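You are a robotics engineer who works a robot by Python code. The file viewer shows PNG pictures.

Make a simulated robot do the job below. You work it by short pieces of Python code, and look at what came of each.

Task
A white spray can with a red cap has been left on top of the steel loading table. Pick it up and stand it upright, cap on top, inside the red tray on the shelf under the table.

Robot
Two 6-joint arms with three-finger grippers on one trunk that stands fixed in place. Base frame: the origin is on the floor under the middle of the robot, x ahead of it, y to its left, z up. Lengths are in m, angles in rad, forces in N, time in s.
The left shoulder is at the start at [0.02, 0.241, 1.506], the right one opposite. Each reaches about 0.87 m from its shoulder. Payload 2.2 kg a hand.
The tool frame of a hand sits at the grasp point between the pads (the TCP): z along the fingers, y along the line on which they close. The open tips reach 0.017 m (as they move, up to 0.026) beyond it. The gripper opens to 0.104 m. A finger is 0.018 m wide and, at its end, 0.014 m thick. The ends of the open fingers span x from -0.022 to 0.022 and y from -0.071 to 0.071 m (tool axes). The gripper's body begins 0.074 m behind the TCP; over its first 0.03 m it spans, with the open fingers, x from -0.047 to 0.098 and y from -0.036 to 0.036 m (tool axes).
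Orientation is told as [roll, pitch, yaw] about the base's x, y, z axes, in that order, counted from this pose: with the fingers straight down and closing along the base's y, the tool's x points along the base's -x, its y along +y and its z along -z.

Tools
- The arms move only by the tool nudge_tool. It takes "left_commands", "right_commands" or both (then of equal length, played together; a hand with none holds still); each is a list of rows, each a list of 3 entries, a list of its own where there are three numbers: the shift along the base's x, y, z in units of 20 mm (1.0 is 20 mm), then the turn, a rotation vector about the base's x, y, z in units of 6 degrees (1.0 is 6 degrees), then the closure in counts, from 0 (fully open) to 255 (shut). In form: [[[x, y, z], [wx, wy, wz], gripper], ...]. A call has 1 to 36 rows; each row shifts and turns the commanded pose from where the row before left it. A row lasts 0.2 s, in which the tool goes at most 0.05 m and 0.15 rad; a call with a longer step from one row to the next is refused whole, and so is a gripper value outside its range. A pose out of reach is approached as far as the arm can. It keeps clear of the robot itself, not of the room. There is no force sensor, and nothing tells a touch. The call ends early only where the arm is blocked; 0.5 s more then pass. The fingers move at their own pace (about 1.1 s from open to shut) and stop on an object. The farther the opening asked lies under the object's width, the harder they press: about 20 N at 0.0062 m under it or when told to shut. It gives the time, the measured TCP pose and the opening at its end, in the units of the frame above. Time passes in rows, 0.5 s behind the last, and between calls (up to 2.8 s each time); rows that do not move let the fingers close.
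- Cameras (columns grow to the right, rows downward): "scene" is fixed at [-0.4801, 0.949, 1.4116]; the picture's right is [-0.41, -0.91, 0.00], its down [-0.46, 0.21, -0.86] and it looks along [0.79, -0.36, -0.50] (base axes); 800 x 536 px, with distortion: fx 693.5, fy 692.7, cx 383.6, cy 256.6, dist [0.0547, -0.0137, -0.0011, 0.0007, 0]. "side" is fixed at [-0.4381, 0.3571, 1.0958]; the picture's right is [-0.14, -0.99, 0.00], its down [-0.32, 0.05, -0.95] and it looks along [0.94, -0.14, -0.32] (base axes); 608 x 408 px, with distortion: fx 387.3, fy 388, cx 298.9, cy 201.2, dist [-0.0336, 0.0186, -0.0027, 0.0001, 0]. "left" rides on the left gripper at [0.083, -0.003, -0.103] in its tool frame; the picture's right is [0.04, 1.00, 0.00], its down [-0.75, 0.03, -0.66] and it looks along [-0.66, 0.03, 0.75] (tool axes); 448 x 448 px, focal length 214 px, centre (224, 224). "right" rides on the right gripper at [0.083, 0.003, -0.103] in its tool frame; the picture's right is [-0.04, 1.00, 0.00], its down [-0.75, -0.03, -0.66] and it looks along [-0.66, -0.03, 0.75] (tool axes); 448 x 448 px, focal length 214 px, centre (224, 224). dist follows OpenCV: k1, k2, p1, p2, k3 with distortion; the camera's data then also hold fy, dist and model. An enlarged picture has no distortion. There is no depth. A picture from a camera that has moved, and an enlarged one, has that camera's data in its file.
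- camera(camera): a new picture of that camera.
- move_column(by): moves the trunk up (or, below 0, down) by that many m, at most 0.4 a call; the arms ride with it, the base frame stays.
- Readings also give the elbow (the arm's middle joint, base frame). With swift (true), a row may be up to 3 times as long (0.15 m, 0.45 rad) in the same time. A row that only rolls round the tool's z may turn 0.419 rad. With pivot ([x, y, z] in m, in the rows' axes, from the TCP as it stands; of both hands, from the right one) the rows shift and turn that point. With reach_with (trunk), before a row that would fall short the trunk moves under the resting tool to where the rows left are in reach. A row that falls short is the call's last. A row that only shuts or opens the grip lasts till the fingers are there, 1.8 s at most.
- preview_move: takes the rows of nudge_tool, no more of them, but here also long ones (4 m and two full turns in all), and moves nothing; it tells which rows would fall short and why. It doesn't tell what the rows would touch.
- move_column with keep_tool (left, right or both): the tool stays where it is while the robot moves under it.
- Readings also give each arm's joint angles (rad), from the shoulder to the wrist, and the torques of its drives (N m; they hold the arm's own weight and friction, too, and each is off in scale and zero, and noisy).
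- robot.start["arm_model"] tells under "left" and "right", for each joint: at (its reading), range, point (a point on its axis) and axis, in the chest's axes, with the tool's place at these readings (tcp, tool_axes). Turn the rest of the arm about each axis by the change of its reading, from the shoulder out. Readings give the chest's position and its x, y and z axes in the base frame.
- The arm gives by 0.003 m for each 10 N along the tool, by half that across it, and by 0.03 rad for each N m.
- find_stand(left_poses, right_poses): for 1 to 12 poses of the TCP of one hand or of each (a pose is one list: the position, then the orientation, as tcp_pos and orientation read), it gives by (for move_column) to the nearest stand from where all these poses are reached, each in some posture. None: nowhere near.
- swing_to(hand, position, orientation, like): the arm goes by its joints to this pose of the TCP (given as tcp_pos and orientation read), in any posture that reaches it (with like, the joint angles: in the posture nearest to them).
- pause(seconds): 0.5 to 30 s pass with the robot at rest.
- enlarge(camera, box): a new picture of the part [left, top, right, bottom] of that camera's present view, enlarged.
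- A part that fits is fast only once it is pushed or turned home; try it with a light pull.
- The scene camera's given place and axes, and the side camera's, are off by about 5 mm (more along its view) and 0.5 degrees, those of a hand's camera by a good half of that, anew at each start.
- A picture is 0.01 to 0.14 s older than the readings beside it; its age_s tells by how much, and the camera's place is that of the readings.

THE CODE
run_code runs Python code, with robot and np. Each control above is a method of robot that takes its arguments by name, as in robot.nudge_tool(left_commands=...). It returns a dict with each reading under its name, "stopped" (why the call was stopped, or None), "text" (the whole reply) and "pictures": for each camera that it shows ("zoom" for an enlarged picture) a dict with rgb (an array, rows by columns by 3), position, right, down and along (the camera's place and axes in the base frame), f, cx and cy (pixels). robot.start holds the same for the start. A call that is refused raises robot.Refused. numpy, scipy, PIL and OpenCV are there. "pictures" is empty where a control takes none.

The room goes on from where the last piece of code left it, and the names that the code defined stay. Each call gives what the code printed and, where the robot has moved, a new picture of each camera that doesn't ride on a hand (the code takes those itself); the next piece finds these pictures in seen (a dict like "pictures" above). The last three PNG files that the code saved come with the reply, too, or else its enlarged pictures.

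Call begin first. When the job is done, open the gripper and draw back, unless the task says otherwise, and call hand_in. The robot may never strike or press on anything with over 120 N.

Request:
begin()

```text
The code runs in /workdir/runs/start0.
time: 0.0
left_tcp_pos: [0.3509, 0.3727, 1.0409]
left_orientation: [-0.001, 0.0, 0.002]
left_finger_gap: 0.1039
left_joint angles: [-0.042, 0.506, 0.0, 1.892, 0.522, -1.808, 0.159]
left_joint torques: [8.67, 9.36, 0.11, 7.73, -0.01, -0.06, -0.01]
left_elbow: [0.0414, 0.4074, 1.2036]
right_tcp_pos: [0.5161, -0.241, 1.1167]
right_orientation: [0.001, 0.001, 0.0]
right_finger_gap: 0.1041
right_joint angles: [0.515, 0.0, 0.0, 1.497, 0.0, -2.011, 0.0]
right_joint torques: [17.5, 1.19, -0.41, 8.6, 0.12, -0.12, -0.11]
right_elbow: [0.215, -0.2403, 1.2202]
trunk travel left (down, up): [-0.698, 0.044]
chest position: [0.0009, 0.0009, 1.5055]
chest axes: [[1.0, 0.0, -0.0008], [0.0, 1.0, -0.0001], [0.0008, 0.0001, 1.0]]
at 0 s; pictures: scene, side
```

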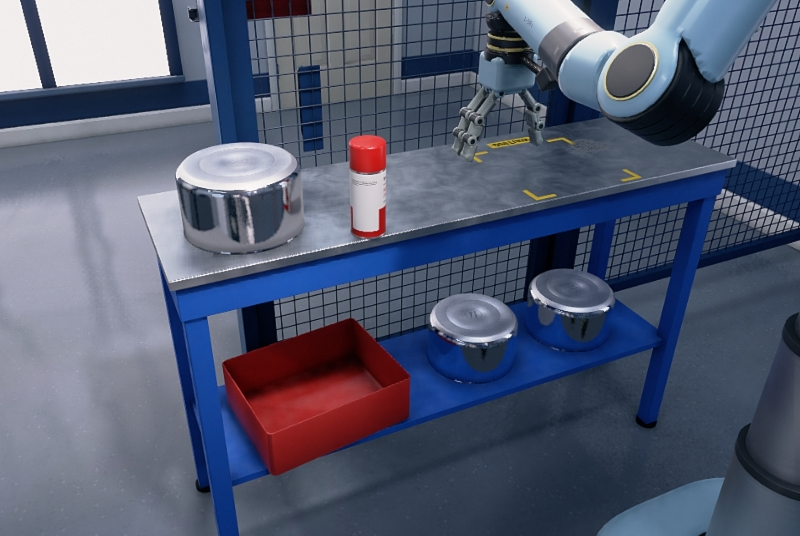

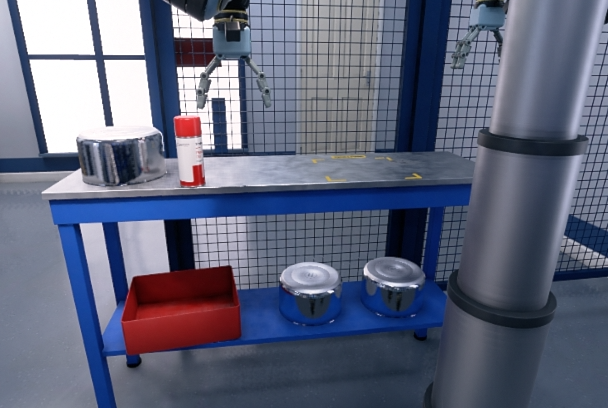

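```python
import json
s=robot.start
print(s.keys())
print(json.dumps(s['arm_model'],default=lambda x: np.asarray(x).tolist()))
for k,v in s['pictures'].items():
    print(k,{a:b for a,b in v.items() if a!='rgb'})
from PIL import Image
r=robot.camera(camera='left'); 
print(r['pictures'].keys())
Image.fromarray(r['pictures']['left']['rgb']).resize((896,896)).save('l.png')
z=robot.enlarge(camera='scene',box=[120,100,460,500])
Image.fromarray(z['pictures']['zoom']['rgb']).save('z1.png')
print({a:b for a,b in z['pictures']['zoom'].items() if a!='rgb'})
z2=robot.enlarge(camera='side',box=[30,100,300,400])
Image.fromarray(z2['pictures']['zoom']['rgb']).save('z2.png')
print({a:b for a,b in z2['pictures']['zoom'].items() if a!='rgb'})
```

```text
dict_keys(['stopped', 'text', 'time', 'left_tcp_pos', 'left_orientation', 'left_finger_gap', 'left_joint angles', 'left_joint torques', 'left_elbow', 'right_tcp_pos', 'right_orientation', 'right_finger_gap', 'right_joint angles', 'right_joint torques', 'right_elbow', 'trunk travel left (down, up)', 'chest position', 'chest axes', 'pictures', 'arm_model'])
{"left": {"at": [-0.04189, 0.50684, 0.0, 1.89229, 0.52255, -1.80886, 0.15848], "range": [[-1.15192, 2.96706], [-0.40143, 2.56563], [0.0, 0.0], [0.03491, 2.51327], [-2.86234, 2.86234], [-2.00713, 2.00713], [-3.00197, 3.00197]], "point": [[0.0195, 0.1701, 0.0003], [0.0195, 0.241, 0.0003], [0.0158, 0.291, -0.0897], [0.0374, 0.4077, -0.3008], [0.1433, 0.4061, -0.3024], [0.3499, 0.3731, -0.2514], [0.35, 0.3731, -0.3064]], "axis": [[0.0, -1.0, -0.0001], [0.9991, 0.0, -0.0416], [0.0, 0.0, 0.0], [-0.0202, -0.8742, -0.4851], [-0.9594, 0.1534, -0.2366], [-0.1579, -0.9875, -0.0002], [-0.0008, -0.0001, 1.0]], "slides": [false, false, false, false, false, false, false], "tcp": [0.3501, 0.3731, -0.4636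], "tool_axes": [[-1.0, 0.0, -0.0008], [0.0, 1.0, 0.0001], [0.0008, 0.0001, -1.0]]}, "right": {"at": [0.51417, 0.0, 0.0, 1.49679, 0.0, -2.00992, 0.0], "range": [[-1.15192, 2.96706], [-0.40143, 2.56563], [0.0, 0.0], [0.03491, 2.51327], [-2.86234, 2.86234], [-2.00713, 2.00713], [-3.00197, 3.00197]], "point": [[0.0195, -0.1704, 0.0002], [0.0195, -0.2413, 0.0002], [0.0702, -0.2413, -0.0894], [0.2149, -0.2413, -0.2836], [0.3196, -0.2413, -0.2678], [0.5144, -0.2413, -0.176], [0.5145, -0.2413, -0.231]], "axis": [[0.0, -1.0, -0.0001], [-0.8705, 0.0001, -0.4922], [0.0, 0.0, 0.0], [0.0, -1.0, -0.0001], [0.9045, 0.0, 0.4265], [0.0, -1.0, -0.0001], [0.0014, 0.0001, -1.0]], "slides": [false, false, false, false, false, false, false], "tcp": [0.5147, -0.2413, -0.3881], "tool_axes": [[-1.0, 0.0001, -0.0014], [0.0001, 1.0, 0.0001], [0.0014, 0.0001, -1.0]]}}
scene {'position': array([-0.4801,  0.949 ,  1.4116]), 'right': array([-0.415 , -0.9098,  0.    ]), 'down': array([-0.4579,  0.2089, -0.8641]), 'along': array([ 0.7862, -0.3586, -0.5033]), 'f': 693.5, 'cx': 383.6, 'cy': 256.6, 'fy': 692.7, 'dist': array([ 0.0547, -0.0137, -0.0011,  0.0007,  0.    ]), 'model': 'radial', 'age_s': 0.04}
right {'position': array([ 0.4324, -0.2377,  1.2193]), 'right': array([ 0.04  ,  0.9992, -0.001 ]), 'down': array([ 0.7534, -0.0294,  0.6569]), 'along': array([ 0.6564, -0.027 , -0.7539]), 'f': 213.7, 'cx': 224.0, 'cy': 224.0, 'age_s': 0.048}
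left {'position': array([0.2678, 0.3699, 1.1421]), 'right': array([-3.880e-02,  9.993e-01,  1.000e-04]), 'down': array([0.7538, 0.0292, 0.6564]), 'along': array([ 0.6559,  0.0256, -0.7544]), 'f': 213.7, 'cx': 224.0, 'cy': 224.0, 'age_s': 0.028}
side {'position': array([-0.4381,  0.3571,  1.0958]), 'right': array([-0.1442, -0.9895,  0.    ]), 'down': array([-0.3182,  0.0464, -0.9469]), 'along': array([ 0.937 , -0.1365, -0.3216]), 'f': 387.3, 'cx': 298.9, 'cy': 201.2, 'fy': 388.0, 'dist': array([-0.0336,  0.0186, -0.0027,  0.0001,  0.    ]), 'model': 'radial', 'age_s': 0.031}
dict_keys(['left'])
{'position': array([-0.4801,  0.949 ,  1.4116]), 'right': array([-0.415 , -0.9098,  0.    ]), 'down': array([-0.4579,  0.2089, -0.8641]), 'along': array([ 0.7862, -0.3586, -0.5033]), 'f': 936.1, 'cx': 525.1, 'cy': 210.5, 'age_s': 0.04}
{'position': array([-0.4381,  0.3571,  1.0958]), 'right': array([-0.1442, -0.9895,  0.    ]), 'down': array([-0.3182,  0.0464, -0.9469]), 'along': array([ 0.937 , -0.1365, -0.3216]), 'f': 521.0, 'cx': 426.1, 'cy': 136.6, 'age_s': 0.031}
at 0 s; pictures: l.png, z1.png, z2.png
```

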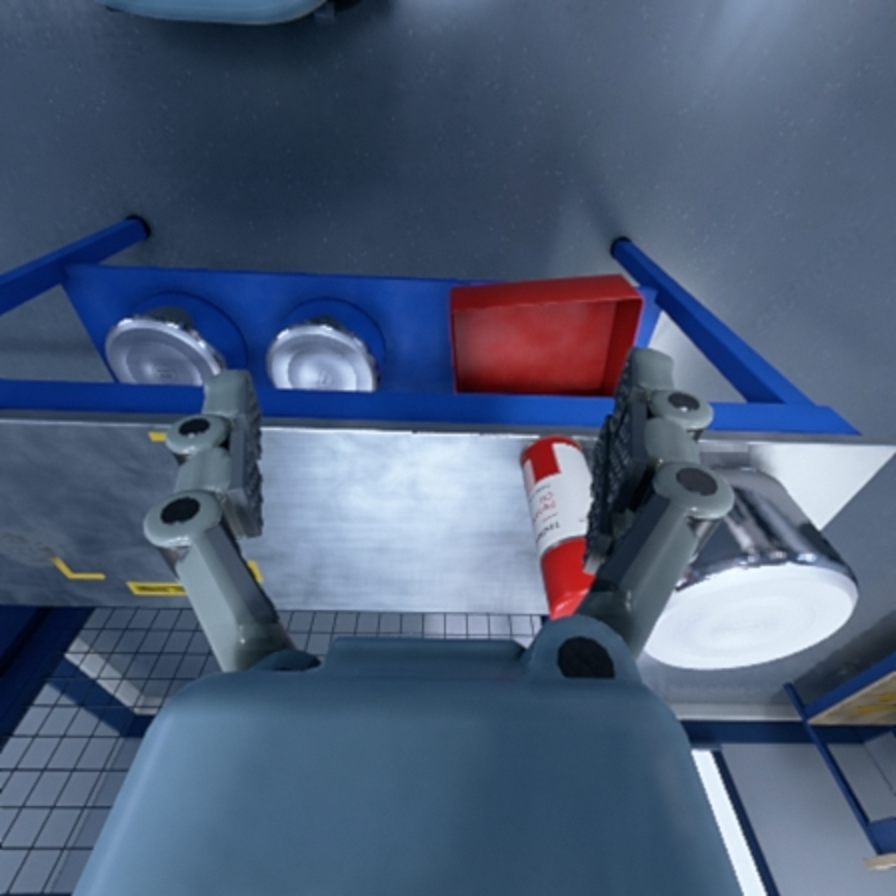

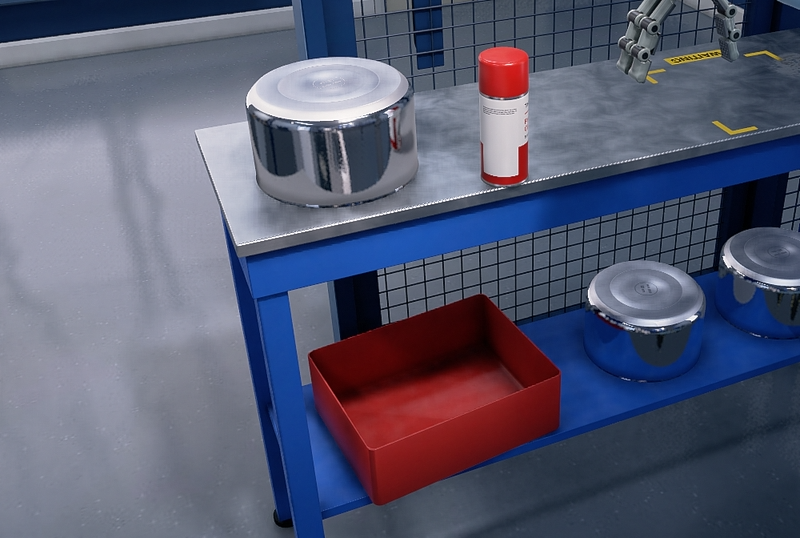

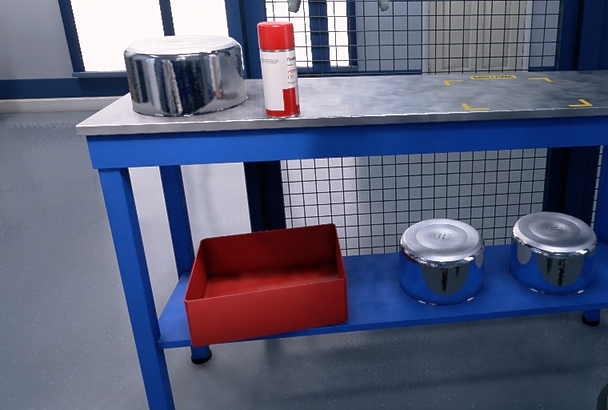

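```python
import cv2
from scipy.spatial.transform import Rotation as Rot
np.set_printoptions(precision=4,suppress=True)
def ray(p,u,v):
    if 'dist' in p and p.get('dist') is not None:
        K=np.array([[p['f'],0,p['cx']],[0,p.get('fy',p['f']),p['cy']],[0,0,1]])
        x,y=cv2.undistortPoints(np.array([[[u,v]]],float),K,np.array(p['dist']))[0,0]
    else:
        x,y=(u-p['cx'])/p['f'],(v-p['cy'])/p['f']
    d=np.array(p['along'])+x*np.array(p['right'])+y*np.array(p['down'])
    return np.array(p['position']),d/np.linalg.norm(d)
def tri(*obs):
    A=np.zeros((3,3));b=np.zeros(3);rs=[ray(*o) for o in obs]
    for o,d in rs:
        M=np.eye(3)-np.outer(d,d);A+=M;b+=M@o
    X=np.linalg.solve(A,b)
    return X,[round(float(np.linalg.norm(np.cross(X-o,d))),4) for o,d in rs]
def onz(p,u,v,z):
    o,d=ray(p,u,v);return o+d*(z-o[2])/d[2]
def proj(p,X):
    X=np.array(X)-p['position'];c=np.array([X@p['right'],X@p['down'],X@p['along']])
    if 'dist' in p and p.get('dist') is not None:
        K=np.array([[p['f'],0,p['cx']],[0,p.get('fy',p['f']),p['cy']],[0,0,1]])
        return cv2.projectPoints(c[None],np.zeros(3),np.zeros(3),K,np.array(p['dist']))[0][0,0]
    return np.array([p['cx']+p['f']*c[0]/c[2],p['cy']+p['f']*c[1]/c[2]])
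def zoom(cam,box,name):
    z=robot.enlarge(camera=cam,box=box)['pictures']['zoom']
    Image.fromarray(z['rgb']).save(name);return z
Z1=z['pictures']['zoom'];Z2=z2['pictures']['zoom'];L0=r['pictures']['left']
A=zoom('scene',[300,120,440,250],'a.png')
B=zoom('side',[140,105,240,195],'b.png')
print(A['rgb'].shape,B['rgb'].shape)
for n,o in dict(
 tabFL=[(Z1,237,247),(Z2,77,126),(L0,895/2,446/2)],
 tabBL=[(Z1,195,130),(Z2,129,92)],
 trayFL=[(Z1,372,449),(Z2,185,302),(L0,643/2,297/2)],
 trayFR=[(Z1,560,373),(Z2,346,278),(L0,450/2,308/2)],
 trayBR=[(Z1,483,293),(Z2,334,223)],
 trayBL=[(Z1,308,353),(Z2,201,239)],
 trayFLb=[(Z1,378,505),(Z2,192,346),(L0,622/2,275/2)],
 trayFRb=[(Z1,559,429),(Z2,347,322),(L0,451/2,287/2)],
 apronFL=[(Z1,254,298),(Z2,93,169)],
 cantop=[(Z1,503.5,55),(Z2,275.5,24)],
).items(): print(n,*tri(*o))
```

```text
(538, 800, 3) (410, 608, 3)
tabFL [0.5508 0.8627 0.7989] [0.007, 0.01, 0.0051]
tabBL [0.8598 0.8765 0.8084] [0.0117, 0.0117]
trayFL [0.5482 0.7264 0.4074] [0.0058, 0.0071, 0.0055]
trayFR [0.5822 0.3923 0.4106] [0.0096, 0.0076, 0.0087]
trayBR [0.8525 0.4256 0.4095] [0.0071, 0.0071]
trayBL [0.8138 0.7623 0.4096] [0.0074, 0.0074]
trayFLb [0.5496 0.7272 0.2913] [0.007, 0.0086, 0.0062]
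trayFRb [0.5875 0.394  0.287 ] [0.0083, 0.008, 0.006]
apronFL [0.5626 0.8556 0.7129] [0.0059, 0.0059]
cantop [0.5796 0.4947 0.9783] [0.0043, 0.0043]
at 0 s; pictures: a.png, b.png
```

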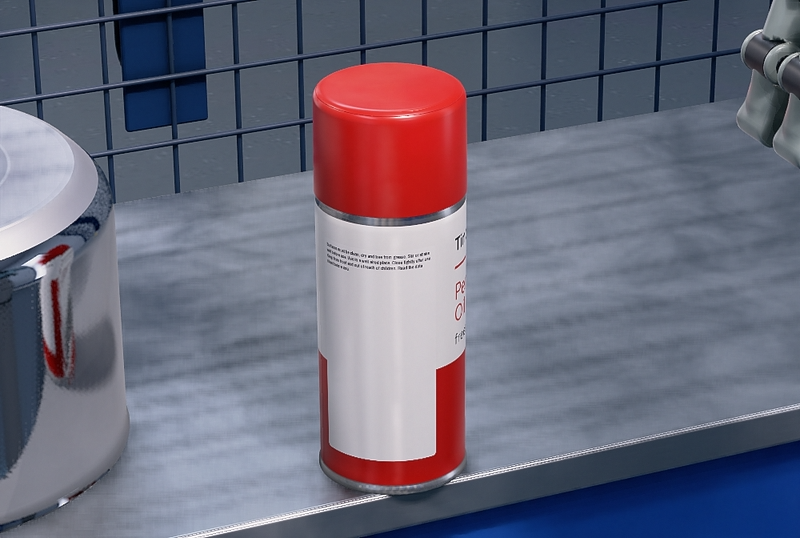

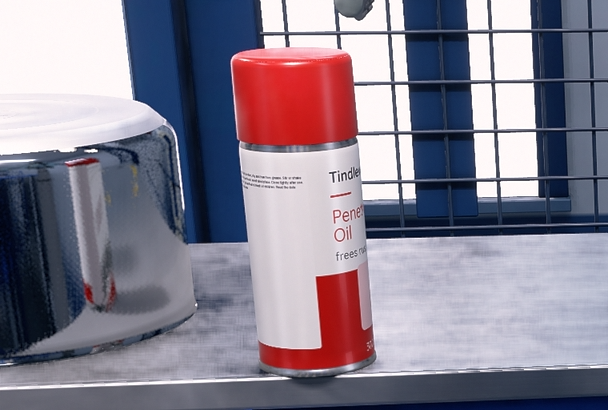

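```python
from scipy.optimize import least_squares
AM=robot.start['arm_model']
R0=np.array([[-1,0,0],[0,1,0],[0,0,-1.]])
def Rof(o): return Rot.from_euler('xyz',o).as_matrix()@R0
def oof(R): return Rot.from_matrix(R@R0.T).as_euler('xyz')
def fk(h,q,chest=np.array([0.0009,0.0009,1.5055])):
    m=AM[h];T=np.eye(4);pts=[]
    for i in range(7):
        p=np.array(m['point'][i]);a=np.array(m['axis'][i])
        pts.append(T[:3,:3]@p+T[:3,3]+chest)
        if np.linalg.norm(a)<.5: continue
        R=Rot.from_rotvec(a/np.linalg.norm(a)*(q[i]-m['at'][i])).as_matrix()
        Ti=np.eye(4);Ti[:3,:3]=R;Ti[:3,3]=p-R@p;T=T@Ti
    return T[:3,:3]@np.array(m['tcp'])+T[:3,3]+chest,T[:3,:3]@np.array(m['tool_axes']).T,np.array(pts)
idx=[0,1,3,4,5,6]
def ik(h,p,R,cz,q0=None,n=25):
    rg=np.array(AM[h]['range'])[idx];out=[]
    rng=np.random.default_rng(0)
    for k in range(n if q0 is None else 1):
        x0=rng.uniform(rg[:,0],rg[:,1]) if q0 is None else np.clip(np.array(q0)[idx],rg[:,0]+1e-4,rg[:,1]-1e-4)
        def f(x):
            q=np.zeros(7);q[idx]=x
            P,RR,_=fk(h,q,np.array([0.0009,0.0009,cz]))
            return np.r_[P-p,0.3*Rot.from_matrix(RR@R.T).as_rotvec()]
        s=least_squares(f,x0,bounds=(rg[:,0],rg[:,1]),max_nfev=60)
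        if s.cost<1e-7:
            q=np.zeros(7);q[idx]=s.x
            if not any(np.abs(q-o).max()<.05 for o in out): out.append(q)
    return out
def Rg(pitch,yaw,up=True):
    t,y=np.radians(pitch),np.radians(yaw)
    z=np.array([np.cos(t)*np.cos(y),np.cos(t)*np.sin(y),-np.sin(t)])
    x=np.array([np.sin(t)*np.cos(y),np.sin(t)*np.sin(y),np.cos(t)])*(1 if up else -1)
    return np.c_[x,np.cross(z,x),z]
for up in (True,False):
  for pitch in (30,):
    for yaw in (0,20):
        R=Rg(pitch,yaw,up)
        print(up,pitch,yaw,oof(R))
        for nm,p,cz in (('pick',[.58,.495,.91],1.3),('place',[.67,.54,.40],.82)):
            print('  ',nm,ik('left',np.array(p),R,cz,n=10))
            print('   ',robot.find_stand(left_poses=[list(p)+list(oof(R))])['text'])
print('can dims')
Xt,e=tri((A,390,88),(B,291,54));print(Xt,e)
Xb,e=tri((A,393,462),(B,318,361));print(Xb,e)
for P,w in((A,153),(B,121)): print(w/P['f']*((Xt-P['position'])@P['along']))
```

```text
True 30 0 [0.     1.0472 3.1416]
   pick [array([ 0.1133,  0.6617,  0.    ,  1.4492, -2.3599,  0.5458, -0.1443]), array([ 0.1131,  0.6614,  0.    ,  1.4491,  0.7814, -0.5455,  2.9973])]
    by: -0.2
   place [array([ 0.5642,  0.525 ,  0.    ,  0.7552, -1.9701,  0.503 , -0.8593]), array([ 0.5639,  0.5247,  0.    ,  0.7557,  1.1708, -0.5027,  2.2831])]
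    by: -0.6
True 30 20 [ 0.      1.0472 -2.7925]
   pick [array([ 0.1315,  0.5193,  0.    ,  1.5405,  0.0648, -0.706 , -2.6153])]
    by: -0.2
   place [array([ 0.5039,  0.4353,  0.    ,  0.9276,  0.1925, -0.4425, -2.9257])]
    by: -0.6
False 30 0 [ 0.     -1.0472  0.    ]
   pick [array([ 0.1134,  0.6618,  0.    ,  1.4491, -2.3598,  0.5459,  2.9973]), array([ 0.1132,  0.6614,  0.    ,  1.449 ,  0.7815, -0.5455, -0.1443])]
    by: -0.2
   place [array([ 0.5643,  0.5251,  0.    ,  0.7551, -1.9701,  0.503 ,  2.2822]), array([ 0.564 ,  0.5248,  0.    ,  0.7556,  1.1708, -0.5028, -0.8586])]
    by: -0.6
False 30 20 [-0.     -1.0472  0.3491]
   pick [array([ 0.1316,  0.5194,  0.    ,  1.5405,  0.0649, -0.706 ,  0.5263])]
    by: -0.2
   place [array([ 0.5039,  0.4354,  0.    ,  0.9275,  0.1927, -0.4426,  0.2158])]
    by: -0.6
can dims
[0.5777 0.4953 0.9796] [0.005, 0.005]
[0.5772 0.4963 0.8024] [0.006, 0.006]
0.06455395441295238
0.06683425431623786
at 0 s; pictures: scene, side
```

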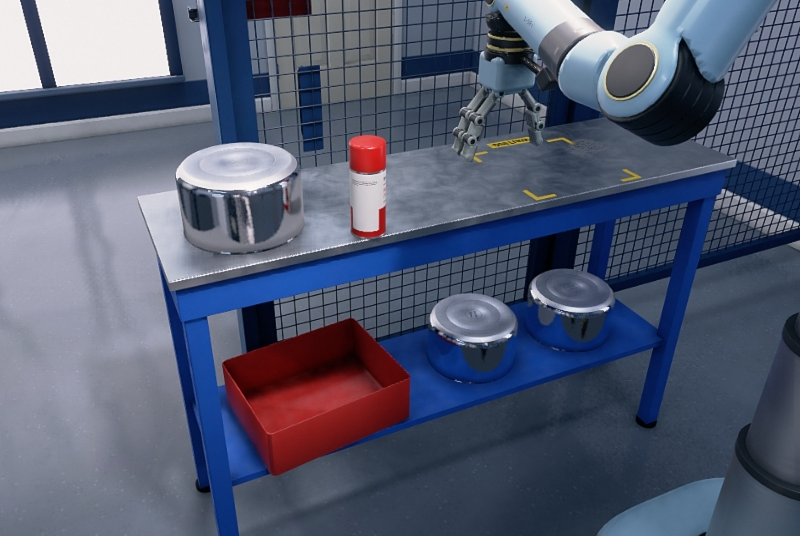

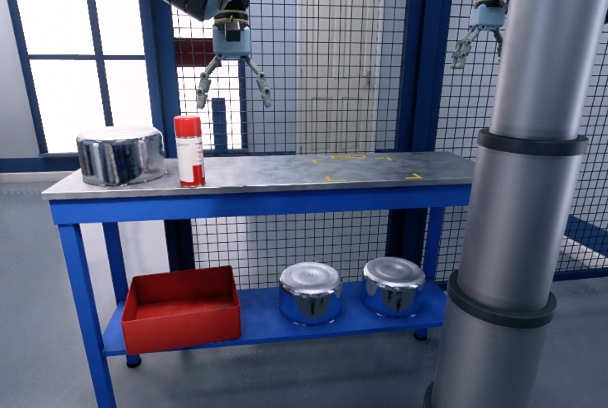

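```python
state=dict(robot.start)
def upd(r,show=True):
    for k,v in r.items():
        if k!='pictures': state[k]=v
    if show:
        print('stopped',r['stopped'],'t',r['time'],'chest',r['chest position'])
        for h in ('left','right'):
            print(' ',h,r[h+'_tcp_pos'],r[h+'_orientation'],'gap',r[h+'_finger_gap'],'q',r[h+'_joint angles'])
        print('  tq',r['left_joint torques'])
    return r
grip={'left':0,'right':0}
def rows_to(h,p,R=None,step=0.02,astep=0.08,frm=None):
    p0,Ra=(np.array(state[h+'_tcp_pos']),Rof(state[h+'_orientation'])) if frm is None else frm
    d=np.array(p)-p0
    w=np.zeros(3) if R is None else Rot.from_matrix(R@Ra.T).as_rotvec()
    n=int(max(1,np.ceil(np.linalg.norm(d)/step),np.ceil(np.linalg.norm(w)/astep)))
    return [[list(map(float,d/n/0.02)),list(map(float,w/n/np.radians(6))),grip[h]] for _ in range(n)]
def go(h,p,R=None,step=0.02,astep=0.08,show=True):
    rows=rows_to(h,p,R,step,astep)
    for i in range(0,len(rows),36):
        r=upd(robot.nudge_tool(**{h+'_commands':rows[i:i+36]}),show)
        if r['stopped']: print(r['text']);break
    return r
rows=rows_to('right',[0.30,-0.36,1.10])
print(robot.preview_move(right_commands=rows)['text'])
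go('right',[0.30,-0.36,1.10])
G1=zoom('scene',[400,0,640,170],'g1.png')
G2=zoom('side',[160,0,310,120],'g2.png')
```

```text
right hand would fall short: row 1, 2, 3, 4, 5, 6, 7, 8, 10 (row 1: joint 5 at its end (1 is at the shoulder); short by 0.016 m and 0.0 rad; another posture of the arm reaches the last pose; with reach_with the robot looks for a place from which the rows are in reach)
stopped None t 0.7 chest [0.0009, 0.0009, 1.5055]
  left [0.3512, 0.3729, 1.0404] [-0.001, 0.0, 0.002] gap 0.1039 q [-0.04, 0.506, 0.0, 1.89, 0.522, -1.808, 0.157]
  right [0.5129, -0.2425, 1.1166] [0.001, 0.001, 0.0] gap 0.1041 q [0.504, 0.005, 0.0, 1.508, 0.003, -2.012, 0.0]
  tq [8.62, 8.93, 0.16, 7.76, -0.02, -0.04, 0.01]
at 1 s; pictures: scene, side, g1.png, g2.png
```

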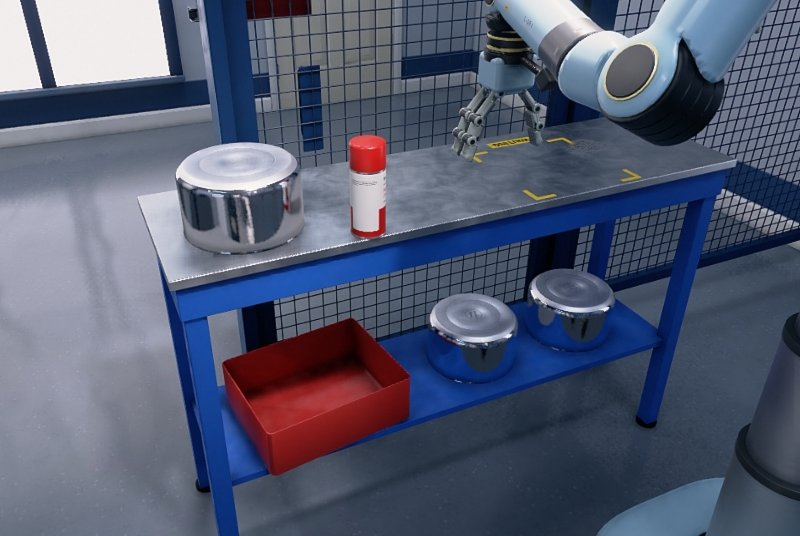

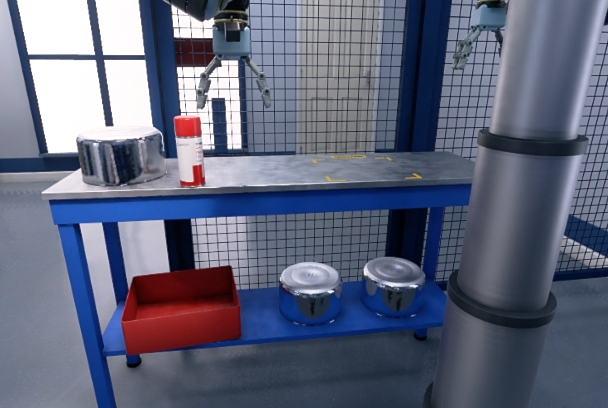

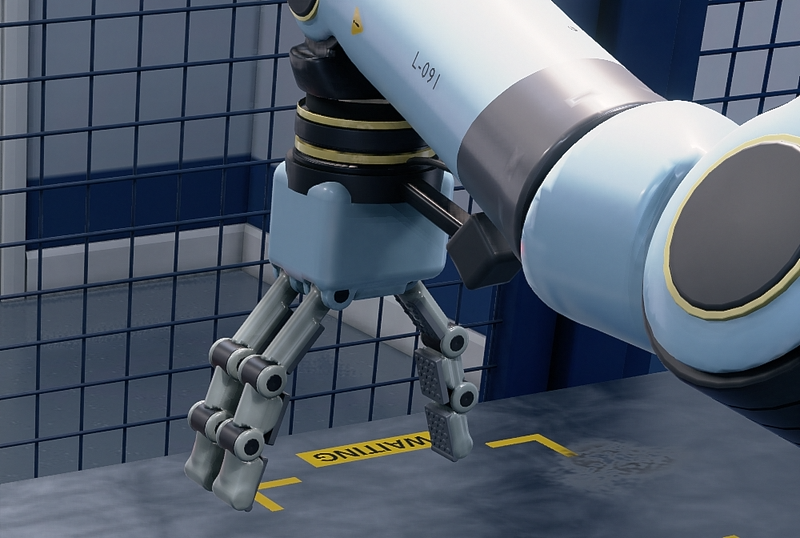

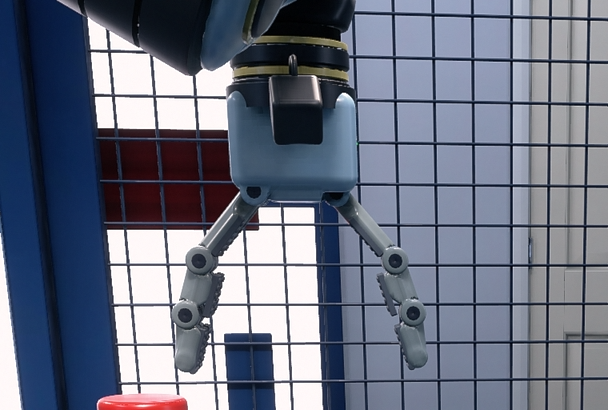

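```python
Rr=Rof([0,-0.35,0])
pr=[0.33,-0.36,1.02]
rows=rows_to('right',pr,Rr)
t=robot.preview_move(right_commands=rows)['text'];print(t)
if 'short' not in t or 'no row' in t.lower():
    go('right',pr,Rr)
```

```text
every row is in reach
stopped None t 3.6 chest [0.0005, 0.0008, 1.5055]
  left [0.3504, 0.3727, 1.0409] [-0.001, 0.0, 0.002] gap 0.1039 q [-0.042, 0.508, 0.0, 1.892, 0.524, -1.808, 0.159]
  right [0.3308, -0.3616, 1.0194] [0.005, -0.359, 0.001] gap 0.1041 q [-0.368, 0.585, 0.0, 2.063, 0.449, -1.274, 0.276]
  tq [8.14, 9.26, 0.2, 7.88, -0.06, 0.01, 0.0]
at 4 s; pictures: scene, side
```

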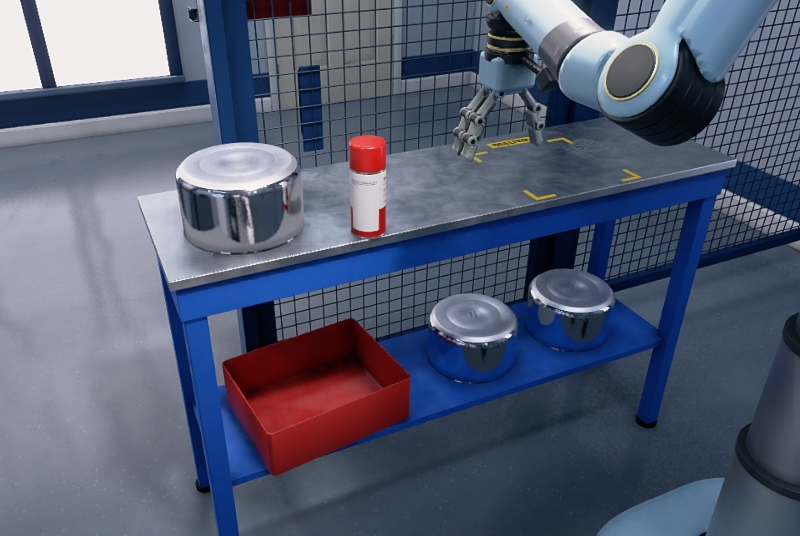

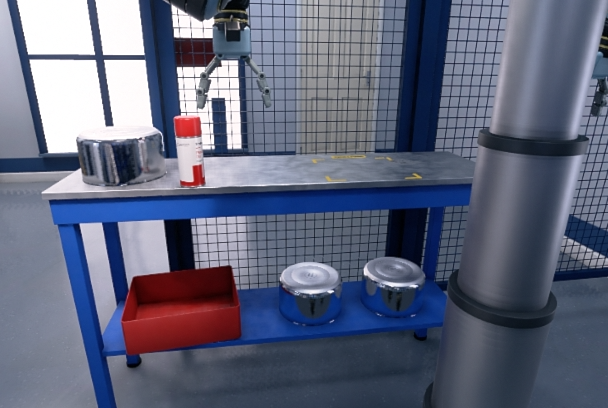

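```python
rgL=np.array(AM['left']['range'])
for pitch,yaw in ((32,0),(32,5),(32,10)):
    R=Rg(pitch,yaw,True)
    path=[([.58,.495,.91],1.22),([.46,.485,.91],1.22),([.44,.485,.96],1.22),([.44,.50,.55],.82),([.56,.52,.54],.82),([.63,.525,.53],.82),([.71,.53,.45],.82),([.71,.53,.40],.82),([.60,.52,.50],.82)]
    sols=ik('left',np.array(path[0][0]),R,path[0][1],n=14)
    for q in sols:
        print(pitch,yaw,'branch')
        for p,cz in path:
            s_=ik('left',np.array(p),R,cz,q0=q)
            if not s_: print('   fail',p);continue
            q=s_[0];print('  ',p,cz,q.round(2),'elbow',fk('left',q,np.array([0,0,cz]))[2][3].round(2))
```

```text
32 0 branch
   [0.58, 0.495, 0.91] 1.22 [ 0.14  0.79  0.    1.63 -2.39  0.74  0.06] elbow [0.08 0.49 0.99]
   fail [0.46, 0.485, 0.91]
   fail [0.44, 0.485, 0.96]
   fail [0.44, 0.5, 0.55]
   [0.56, 0.52, 0.54] 0.82 [ 0.06  0.97  0.    1.69 -2.29  0.69  0.15] elbow [0.06 0.52 0.63]
   [0.63, 0.525, 0.53] 0.82 [ 0.37  0.72  0.    1.4  -2.31  0.8  -0.16] elbow [0.14 0.47 0.59]
   [0.71, 0.53, 0.45] 0.82 [ 0.72  0.5   0.    0.71 -2.2   0.6  -0.69] elbow [0.24 0.41 0.61]
   [0.71, 0.53, 0.4] 0.82 [ 0.86  0.46  0.    0.32 -1.86  0.47 -1.17] elbow [0.27 0.39 0.64]
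   [0.6, 0.52, 0.5] 0.82 [ 0.23  0.76  0.    1.48 -2.31  0.72 -0.1 ] elbow [0.1  0.48 0.58]
32 5 branch
   [0.58, 0.495, 0.91] 1.22 [ 0.14  0.76  0.    1.66 -2.55  0.78  0.21] elbow [0.08 0.48 0.98]
   fail [0.46, 0.485, 0.91]
   fail [0.44, 0.485, 0.96]
   fail [0.44, 0.5, 0.55]
   [0.56, 0.52, 0.54] 0.82 [ 0.07  0.94  0.    1.72 -2.45  0.74  0.31] elbow [0.06 0.52 0.62]
   [0.63, 0.525, 0.53] 0.82 [ 0.36  0.7   0.    1.44 -2.47  0.82 -0.  ] elbow [0.14 0.46 0.59]
   [0.71, 0.53, 0.45] 0.82 [ 0.68  0.48  0.    0.78 -2.38  0.57 -0.47] elbow [0.24 0.4  0.6 ]
   [0.71, 0.53, 0.4] 0.82 [ 0.77  0.44  0.    0.49 -2.13  0.42 -0.82] elbow [0.26 0.39 0.62]
   [0.6, 0.52, 0.5] 0.82 [ 0.22  0.73  0.    1.51 -2.48  0.74  0.07] elbow [0.11 0.47 0.58]
32 5 branch
   [0.58, 0.495, 0.91] 1.22 [ 0.14  0.76  0.    1.66  0.59 -0.78 -2.93] elbow [0.08 0.48 0.98]
   [0.46, 0.485, 0.91] 1.22 [-0.63  1.54  0.    2.04 -0.13 -0.54 -1.44] elbow [0.04 0.58 1.19]
   fail [0.44, 0.485, 0.96]
   fail [0.44, 0.5, 0.55]
   [0.56, 0.52, 0.54] 0.82 [-0.94  2.2   0.    1.72 -0.55 -0.51 -0.35] elbow [0.2  0.52 0.92]
   [0.63, 0.525, 0.53] 0.82 [-1.14  2.44  0.    1.44 -0.7  -0.48  0.09] elbow [0.27 0.46 0.9 ]
   fail [0.71, 0.53, 0.45]
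   fail [0.71, 0.53, 0.4]
   fail [0.6, 0.52, 0.5]
32 10 branch
   [0.58, 0.495, 0.91] 1.22 [ 0.15  0.72  0.    1.69 -2.7   0.83  0.34] elbow [0.09 0.47 0.97]
   fail [0.46, 0.485, 0.91]
   fail [0.44, 0.485, 0.96]
   fail [0.44, 0.5, 0.55]
   [0.56, 0.52, 0.54] 0.82 [ 0.08  0.9   0.    1.75 -2.6   0.81  0.44] elbow [0.07 0.51 0.61]
   [0.63, 0.525, 0.53] 0.82 [ 0.36  0.67  0.    1.47 -2.62  0.84  0.14] elbow [0.14 0.45 0.58]
   [0.71, 0.53, 0.45] 0.82 [ 0.66  0.46  0.    0.83 -2.58  0.55 -0.25] elbow [0.23 0.39 0.6 ]
   [0.71, 0.53, 0.4] 0.82 [ 0.73  0.42  0.    0.57 -2.39  0.39 -0.5 ] elbow [0.25 0.38 0.61]
   [0.6, 0.52, 0.5] 0.82 [ 0.22  0.7   0.    1.54 -2.63  0.78  0.22] elbow [0.11 0.46 0.57]
32 10 branch
   [0.58, 0.495, 0.91] 1.22 [ 0.15  0.72  0.    1.69  0.44 -0.83 -2.8 ] elbow [0.09 0.47 0.97]
   [0.46, 0.485, 0.91] 1.22 [-0.47  1.31  0.    2.07  0.08 -0.66 -1.82] elbow [0.01 0.57 1.13]
   fail [0.44, 0.485, 0.96]
   fail [0.44, 0.5, 0.55]
   [0.56, 0.52, 0.54] 0.82 [ 0.08  0.9   0.    1.75  0.54 -0.81 -2.7 ] elbow [0.07 0.51 0.61]
   [0.63, 0.525, 0.53] 0.82 [ 0.36  0.67  0.    1.47  0.53 -0.84 -3.  ] elbow [0.14 0.45 0.58]
   fail [0.71, 0.53, 0.45]
   fail [0.71, 0.53, 0.4]
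   [0.6, 0.52, 0.5] 0.82 [ 0.22  0.7   0.    1.54  0.51 -0.78 -2.92] elbow [0.11 0.46 0.57]
at 4 s; pictures: none, as the robot has not moved
```

```python
RG=Rg(32,8,True)
path=[([.42,.38,1.08],1.5055),([.45,.43,.95],1.38),([.48,.48,.91],1.38),([.58,.495,.91],1.38),([.58,.495,.95],1.38),([.45,.43,.95],1.38),([.45,.43,.55],.98),([.53,.48,.55],.98),([.53,.48,.55],.815),([.62,.51,.535],.815),([.70,.52,.45],.815),([.70,.52,.40],.815)]
q=np.array([0.14,0.76,0,1.66,-2.55,0.78,0.21]);Q=[]
for p,cz in path:
    s_=ik('left',np.array(p),RG,cz,q0=q)
    if not s_: print('   fail',p);continue
    q=s_[0];Q.append(q);print('  ',p,cz,q.round(2),'elbow',fk('left',q,np.array([0,0,cz]))[2][3].round(2))
q0=np.array(state['left_joint angles'])
for t in np.linspace(0,1,11):
    P,R_,pts=fk('left',q0+(Q[0]-q0)*t);print(round(t,1),P,R_[:,2])
```

```text
fail [0.42, 0.38, 1.08]
   fail [0.45, 0.43, 0.95]
   [0.48, 0.48, 0.91] 1.38 [-0.2   0.63  0.    1.61 -2.86  0.41  0.4 ] elbow [-0.01  0.44  1.1 ]
   [0.58, 0.495, 0.91] 1.38 [ 0.15  0.51  0.    1.25 -2.61  0.43 -0.03] elbow [0.1  0.41 1.09]
   [0.58, 0.495, 0.95] 1.38 [ 0.13  0.56  0.    1.39 -2.66  0.54  0.09] elbow [0.09 0.42 1.1 ]
   fail [0.45, 0.43, 0.95]
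   fail [0.45, 0.43, 0.55]
   [0.53, 0.48, 0.55] 0.98 [-0.05  0.62  0.    1.59 -2.77  0.54  0.3 ] elbow [0.04 0.44 0.7 ]
   [0.53, 0.48, 0.55] 0.815 [-0.03  0.98  0.    1.95 -2.65  0.85  0.61] elbow [0.04 0.53 0.62]
   [0.62, 0.51, 0.535] 0.815 [ 0.32  0.69  0.    1.55 -2.59  0.87  0.16] elbow [0.13 0.46 0.57]
   [0.7, 0.52, 0.45] 0.815 [ 0.6   0.47  0.    0.94 -2.56  0.6  -0.24] elbow [0.22 0.4  0.58]
   [0.7, 0.52, 0.4] 0.815 [ 0.64  0.44  0.    0.73 -2.43  0.45 -0.42] elbow [0.23 0.39 0.58]
0.0 [0.3511 0.3742 1.0419] [ 0.0011 -0.0003 -1.    ]
0.1 [0.394  0.4473 1.0461] [ 0.2155  0.31   -0.926 ]
0.2 [0.4297 0.5111 1.0796] [ 0.3985  0.5754 -0.7142]
0.3 [0.4594 0.5497 1.1322] [ 0.5558  0.7211 -0.4136]
0.4 [0.4849 0.5553 1.1866] [ 0.6954  0.7109 -0.105 ]
0.5 [0.5066 0.5311 1.2245] [0.8196 0.5592 0.1249]
0.6 [0.5229 0.4899 1.2324] [0.9211 0.3263 0.2122]
0.7 [0.5309 0.4499 1.2063] [0.9855 0.0983 0.138 ]
0.8 [0.5272 0.4289 1.1533] [ 0.9971 -0.0407 -0.0644]
0.9 [0.5099 0.4385 1.0896] [ 0.9471 -0.0365 -0.3188]
1.0 [0.48   0.48   1.0355] [ 0.8398  0.1177 -0.53  ]
at 4 s; pictures: none, as the robot has not moved
```

```python
RG=Rg(32,0,True)
path=[([.44,.45,1.09],1.5055),([.44,.45,.95],1.365),([.47,.495,.91],1.365),([.58,.495,.91],1.365),([.58,.495,.95],1.365),([.46,.47,.95],1.365),([.46,.47,.55],.965),([.53,.49,.55],.965),([.53,.49,.55],.815),([.62,.51,.535],.815),([.70,.52,.45],.815),([.70,.52,.40],.815)]
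q=np.array([0.14,0.76,0,1.66,-2.55,0.78,0.21]);Q=[]
for p,cz in path:
    s_=ik('left',np.array(p),RG,cz,q0=q)
    if not s_: print('   fail',p);continue
    q=s_[0];Q.append(q);print('  ',p,cz,q.round(2),'elbow',fk('left',q,np.array([0,0,cz]))[2][3].round(2))
q0=np.array(state['left_joint angles'])
for t in np.linspace(0,1,11):
    P,R_,pts=fk('left',q0+(Q[0]-q0)*t);print(round(t,1),P,R_[:,2])
```

```text
fail [0.44, 0.45, 1.09]
   fail [0.44, 0.45, 0.95]
   [0.47, 0.495, 0.91] 1.365 [-0.26  0.77  0.    1.6  -2.43  0.32  0.06] elbow [-0.01  0.48  1.12]
   [0.58, 0.495, 0.91] 1.365 [ 0.16  0.57  0.    1.25 -2.26  0.47 -0.38] elbow [0.09 0.43 1.08]
   [0.58, 0.495, 0.95] 1.365 [ 0.13  0.63  0.    1.38 -2.34  0.55 -0.21] elbow [0.09 0.44 1.09]
   [0.46, 0.47, 0.95] 1.365 [-0.34  0.85  0.    1.8  -2.71  0.4   0.44] elbow [-0.03  0.5   1.14]
   [0.46, 0.47, 0.55] 0.965 [-0.34  0.85  0.    1.8  -2.71  0.4   0.44] elbow [-0.03  0.5   0.74]
   [0.53, 0.49, 0.55] 0.965 [-0.06  0.72  0.    1.56 -2.41  0.49 -0.01] elbow [0.03 0.47 0.71]
   [0.53, 0.49, 0.55] 0.815 [-0.09  1.11  0.    1.88 -2.42  0.66  0.45] elbow [0.04 0.55 0.66]
   [0.62, 0.51, 0.535] 0.815 [ 0.32  0.74  0.    1.5  -2.36  0.83 -0.07] elbow [0.13 0.47 0.59]
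   [0.7, 0.52, 0.45] 0.815 [ 0.64  0.51  0.    0.86 -2.27  0.63 -0.57] elbow [0.22 0.41 0.59]
   [0.7, 0.52, 0.4] 0.815 [ 0.69  0.47  0.    0.62 -2.08  0.51 -0.84] elbow [0.24 0.4  0.6 ]
0.0 [0.3511 0.3742 1.0419] [ 0.0011 -0.0003 -1.    ]
0.1 [0.389  0.4452 1.0435] [ 0.1981  0.2833 -0.9383]
0.2 [0.4216 0.5091 1.0702] [ 0.3725  0.5326 -0.76  ]
0.3 [0.4499 0.5529 1.1146] [ 0.529   0.6851 -0.5008]
0.4 [0.4749 0.5689 1.1633] [ 0.6725  0.7056 -0.2232]
0.5 [0.4964 0.5579 1.2015] [0.8023 0.597  0.0019]
0.6 [0.5128 0.5281 1.2168] [0.9097 0.3987 0.1161]
0.7 [0.5208 0.4934 1.2031] [0.9802 0.1761 0.0909]
0.8 [0.5174 0.4691 1.1629] [ 0.9981  0.0015 -0.0621]
0.9 [0.5003 0.4677 1.1068] [ 0.9536 -0.0664 -0.2937]
1.0 [0.47   0.495  1.0505] [ 0.848   0.     -0.5299]
at 4 s; pictures: none, as the robot has not moved
```

```python
p=[0.465,0.485,1.07]
qs=ik('left',np.array(p),RG,1.5055,q0=Q[0]);print(qs)
r=upd(robot.swing_to(hand='left',position=p,orientation=list(map(float,oof(RG))),like=list(map(float,qs[0]))))
def hand(h,name,sz=896):
    P=robot.camera(camera=h)['pictures'][h]
    Image.fromarray(P['rgb']).resize((sz,sz),Image.LANCZOS).save(name);return P
L1=hand('left','l.png')
```

```text
[array([-0.301 ,  0.8122,  0.    ,  1.6928, -2.5762,  0.3528,  0.2583])]
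stopped None t 7.8 chest [0.0007, 0.0007, 1.5055]
  left [0.4647, 0.4857, 1.0686] [-0.005, 1.011, 3.136] gap 0.1039 q [-0.302, 0.813, 0.0, 1.689, -2.569, 0.349, 0.25]
  right [0.3308, -0.3613, 1.0194] [0.004, -0.359, -0.001] gap 0.1041 q [-0.367, 0.583, 0.0, 2.065, 0.447, -1.278, 0.276]
  tq [7.08, 14.75, 0.2, 6.49, 0.03, -1.31, 0.03]
at 8 s; pictures: scene, side, l.png
```

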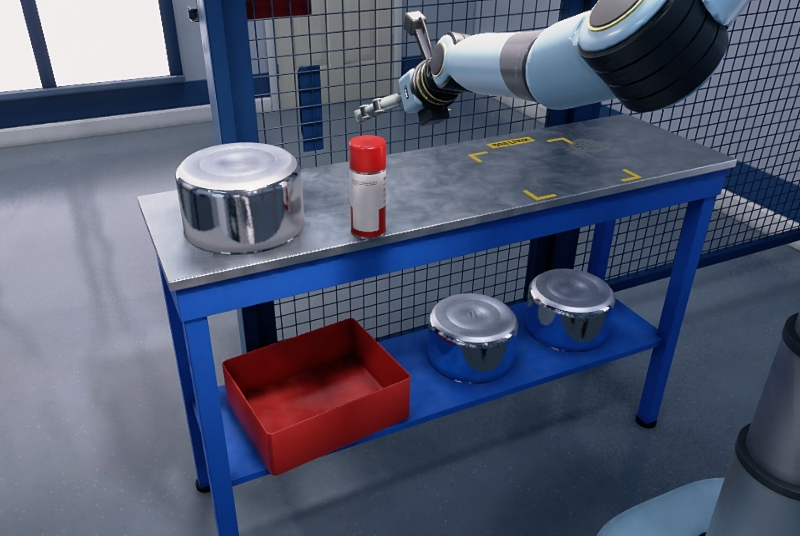

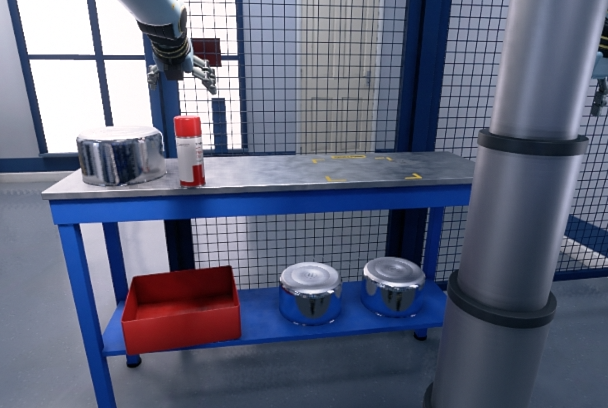

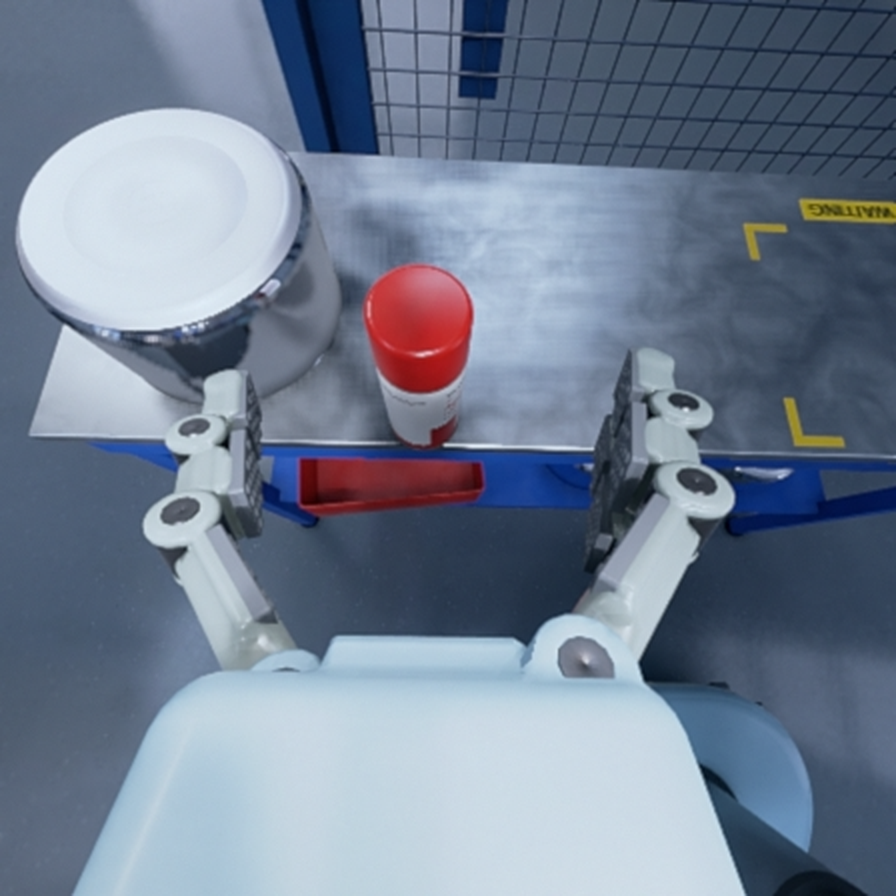

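```python
G1=zoom('scene',[330,0,530,140],'g1.png')
G2=zoom('side',[110,0,260,110],'g2.png')
print(L1['position'],L1['along'])
print(tri((L1,419/2,310/2),(A,390,88)),tri((L1,419/2,310/2),(B,291,54)))
print(tri((L1,30/2,434/2),(L0,895/2,446/2)))
print(tri((L1,30/2,434/2),(Z1,237,247)),tri((L1,30/2,434/2),(Z2,77,126)))
print(tri((L1,300/2,514/2),(L0,643/2,297/2)))
print(tri((L1,484/2,497/2),(L0,450/2,308/2)))
```

```text
[0.4211 0.4876 1.1919] [ 0.2907 -0.0251 -0.9565]
(array([0.5692, 0.5005, 0.9783]), [0.0004, 0.0004]) (array([0.5648, 0.4955, 0.9853]), [0.0043, 0.0043])
(array([0.5477, 0.8691, 0.7942]), [0.0056, 0.0056])
(array([0.543 , 0.8691, 0.7994]), [0.0009, 0.0009]) (array([0.5392, 0.8531, 0.8133]), [0.0026, 0.0026])
(array([0.5283, 0.7149, 0.4385]), [0.0099, 0.0099])
(array([0.5685, 0.3924, 0.418 ]), [0.0083, 0.0083])
at 8 s; pictures: g1.png, g2.png
```

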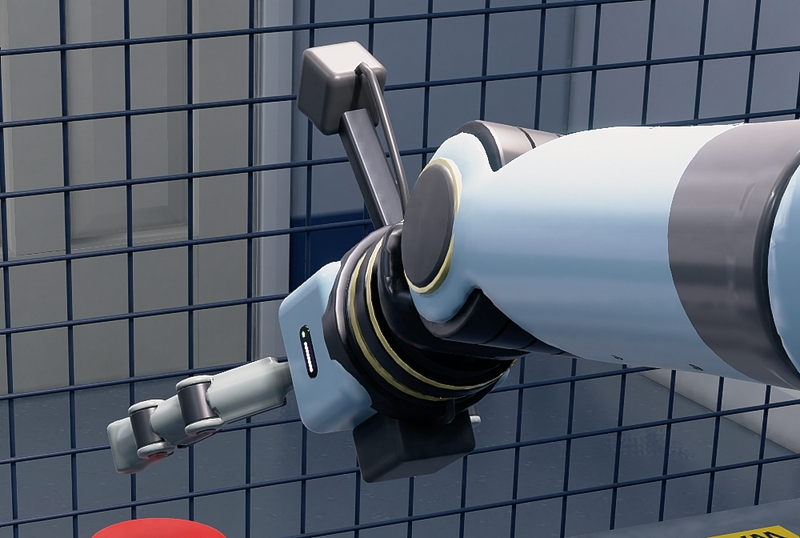

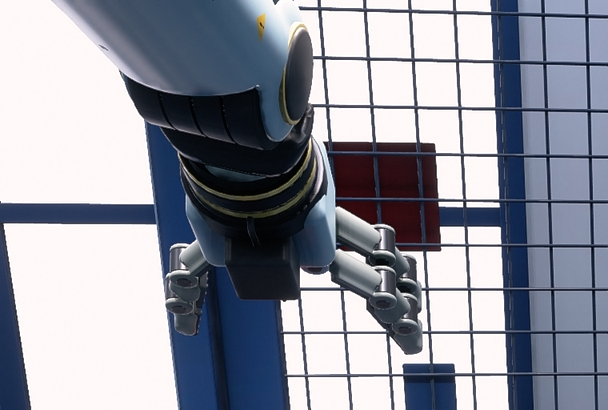

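```python
views={}
def keep(name,P,h=None):
    P=dict(P)
    P['tool']=(np.array(state['left_tcp_pos']),Rof(state['left_orientation']))
    views[name]=P;return P
keep('G1',G1);keep('G2',G2);keep('L1',L1)
views['L0']=dict(L0,tool=(np.array(robot.start['left_tcp_pos']),Rof(robot.start['left_orientation'])))
r=upd(robot.move_column(by=-0.14))
L2=keep('L2',hand('left','l.png'))
keep('S2',zoom('scene',[300,60,540,250],'g1.png'))
keep('D2',zoom('side',[110,70,270,200],'g2.png'));
```

```text
stopped None t 10.1 chest [0.0013, -0.0008, 1.3648]
  left [0.4667, 0.4856, 0.931] [-0.001, 1.011, 3.138] gap 0.1039 q [-0.3, 0.82, 0.0, 1.696, -2.578, 0.347, 0.267]
  right [0.331, -0.3601, 0.8795] [0.003, -0.355, 0.001] gap 0.1041 q [-0.363, 0.581, 0.0, 2.068, 0.443, -1.278, 0.278]
  tq [7.43, 13.89, 0.16, 6.41, 0.1, -1.45, -0.01]
at 10 s; pictures: scene, side, l.png, g1.png, g2.png
```

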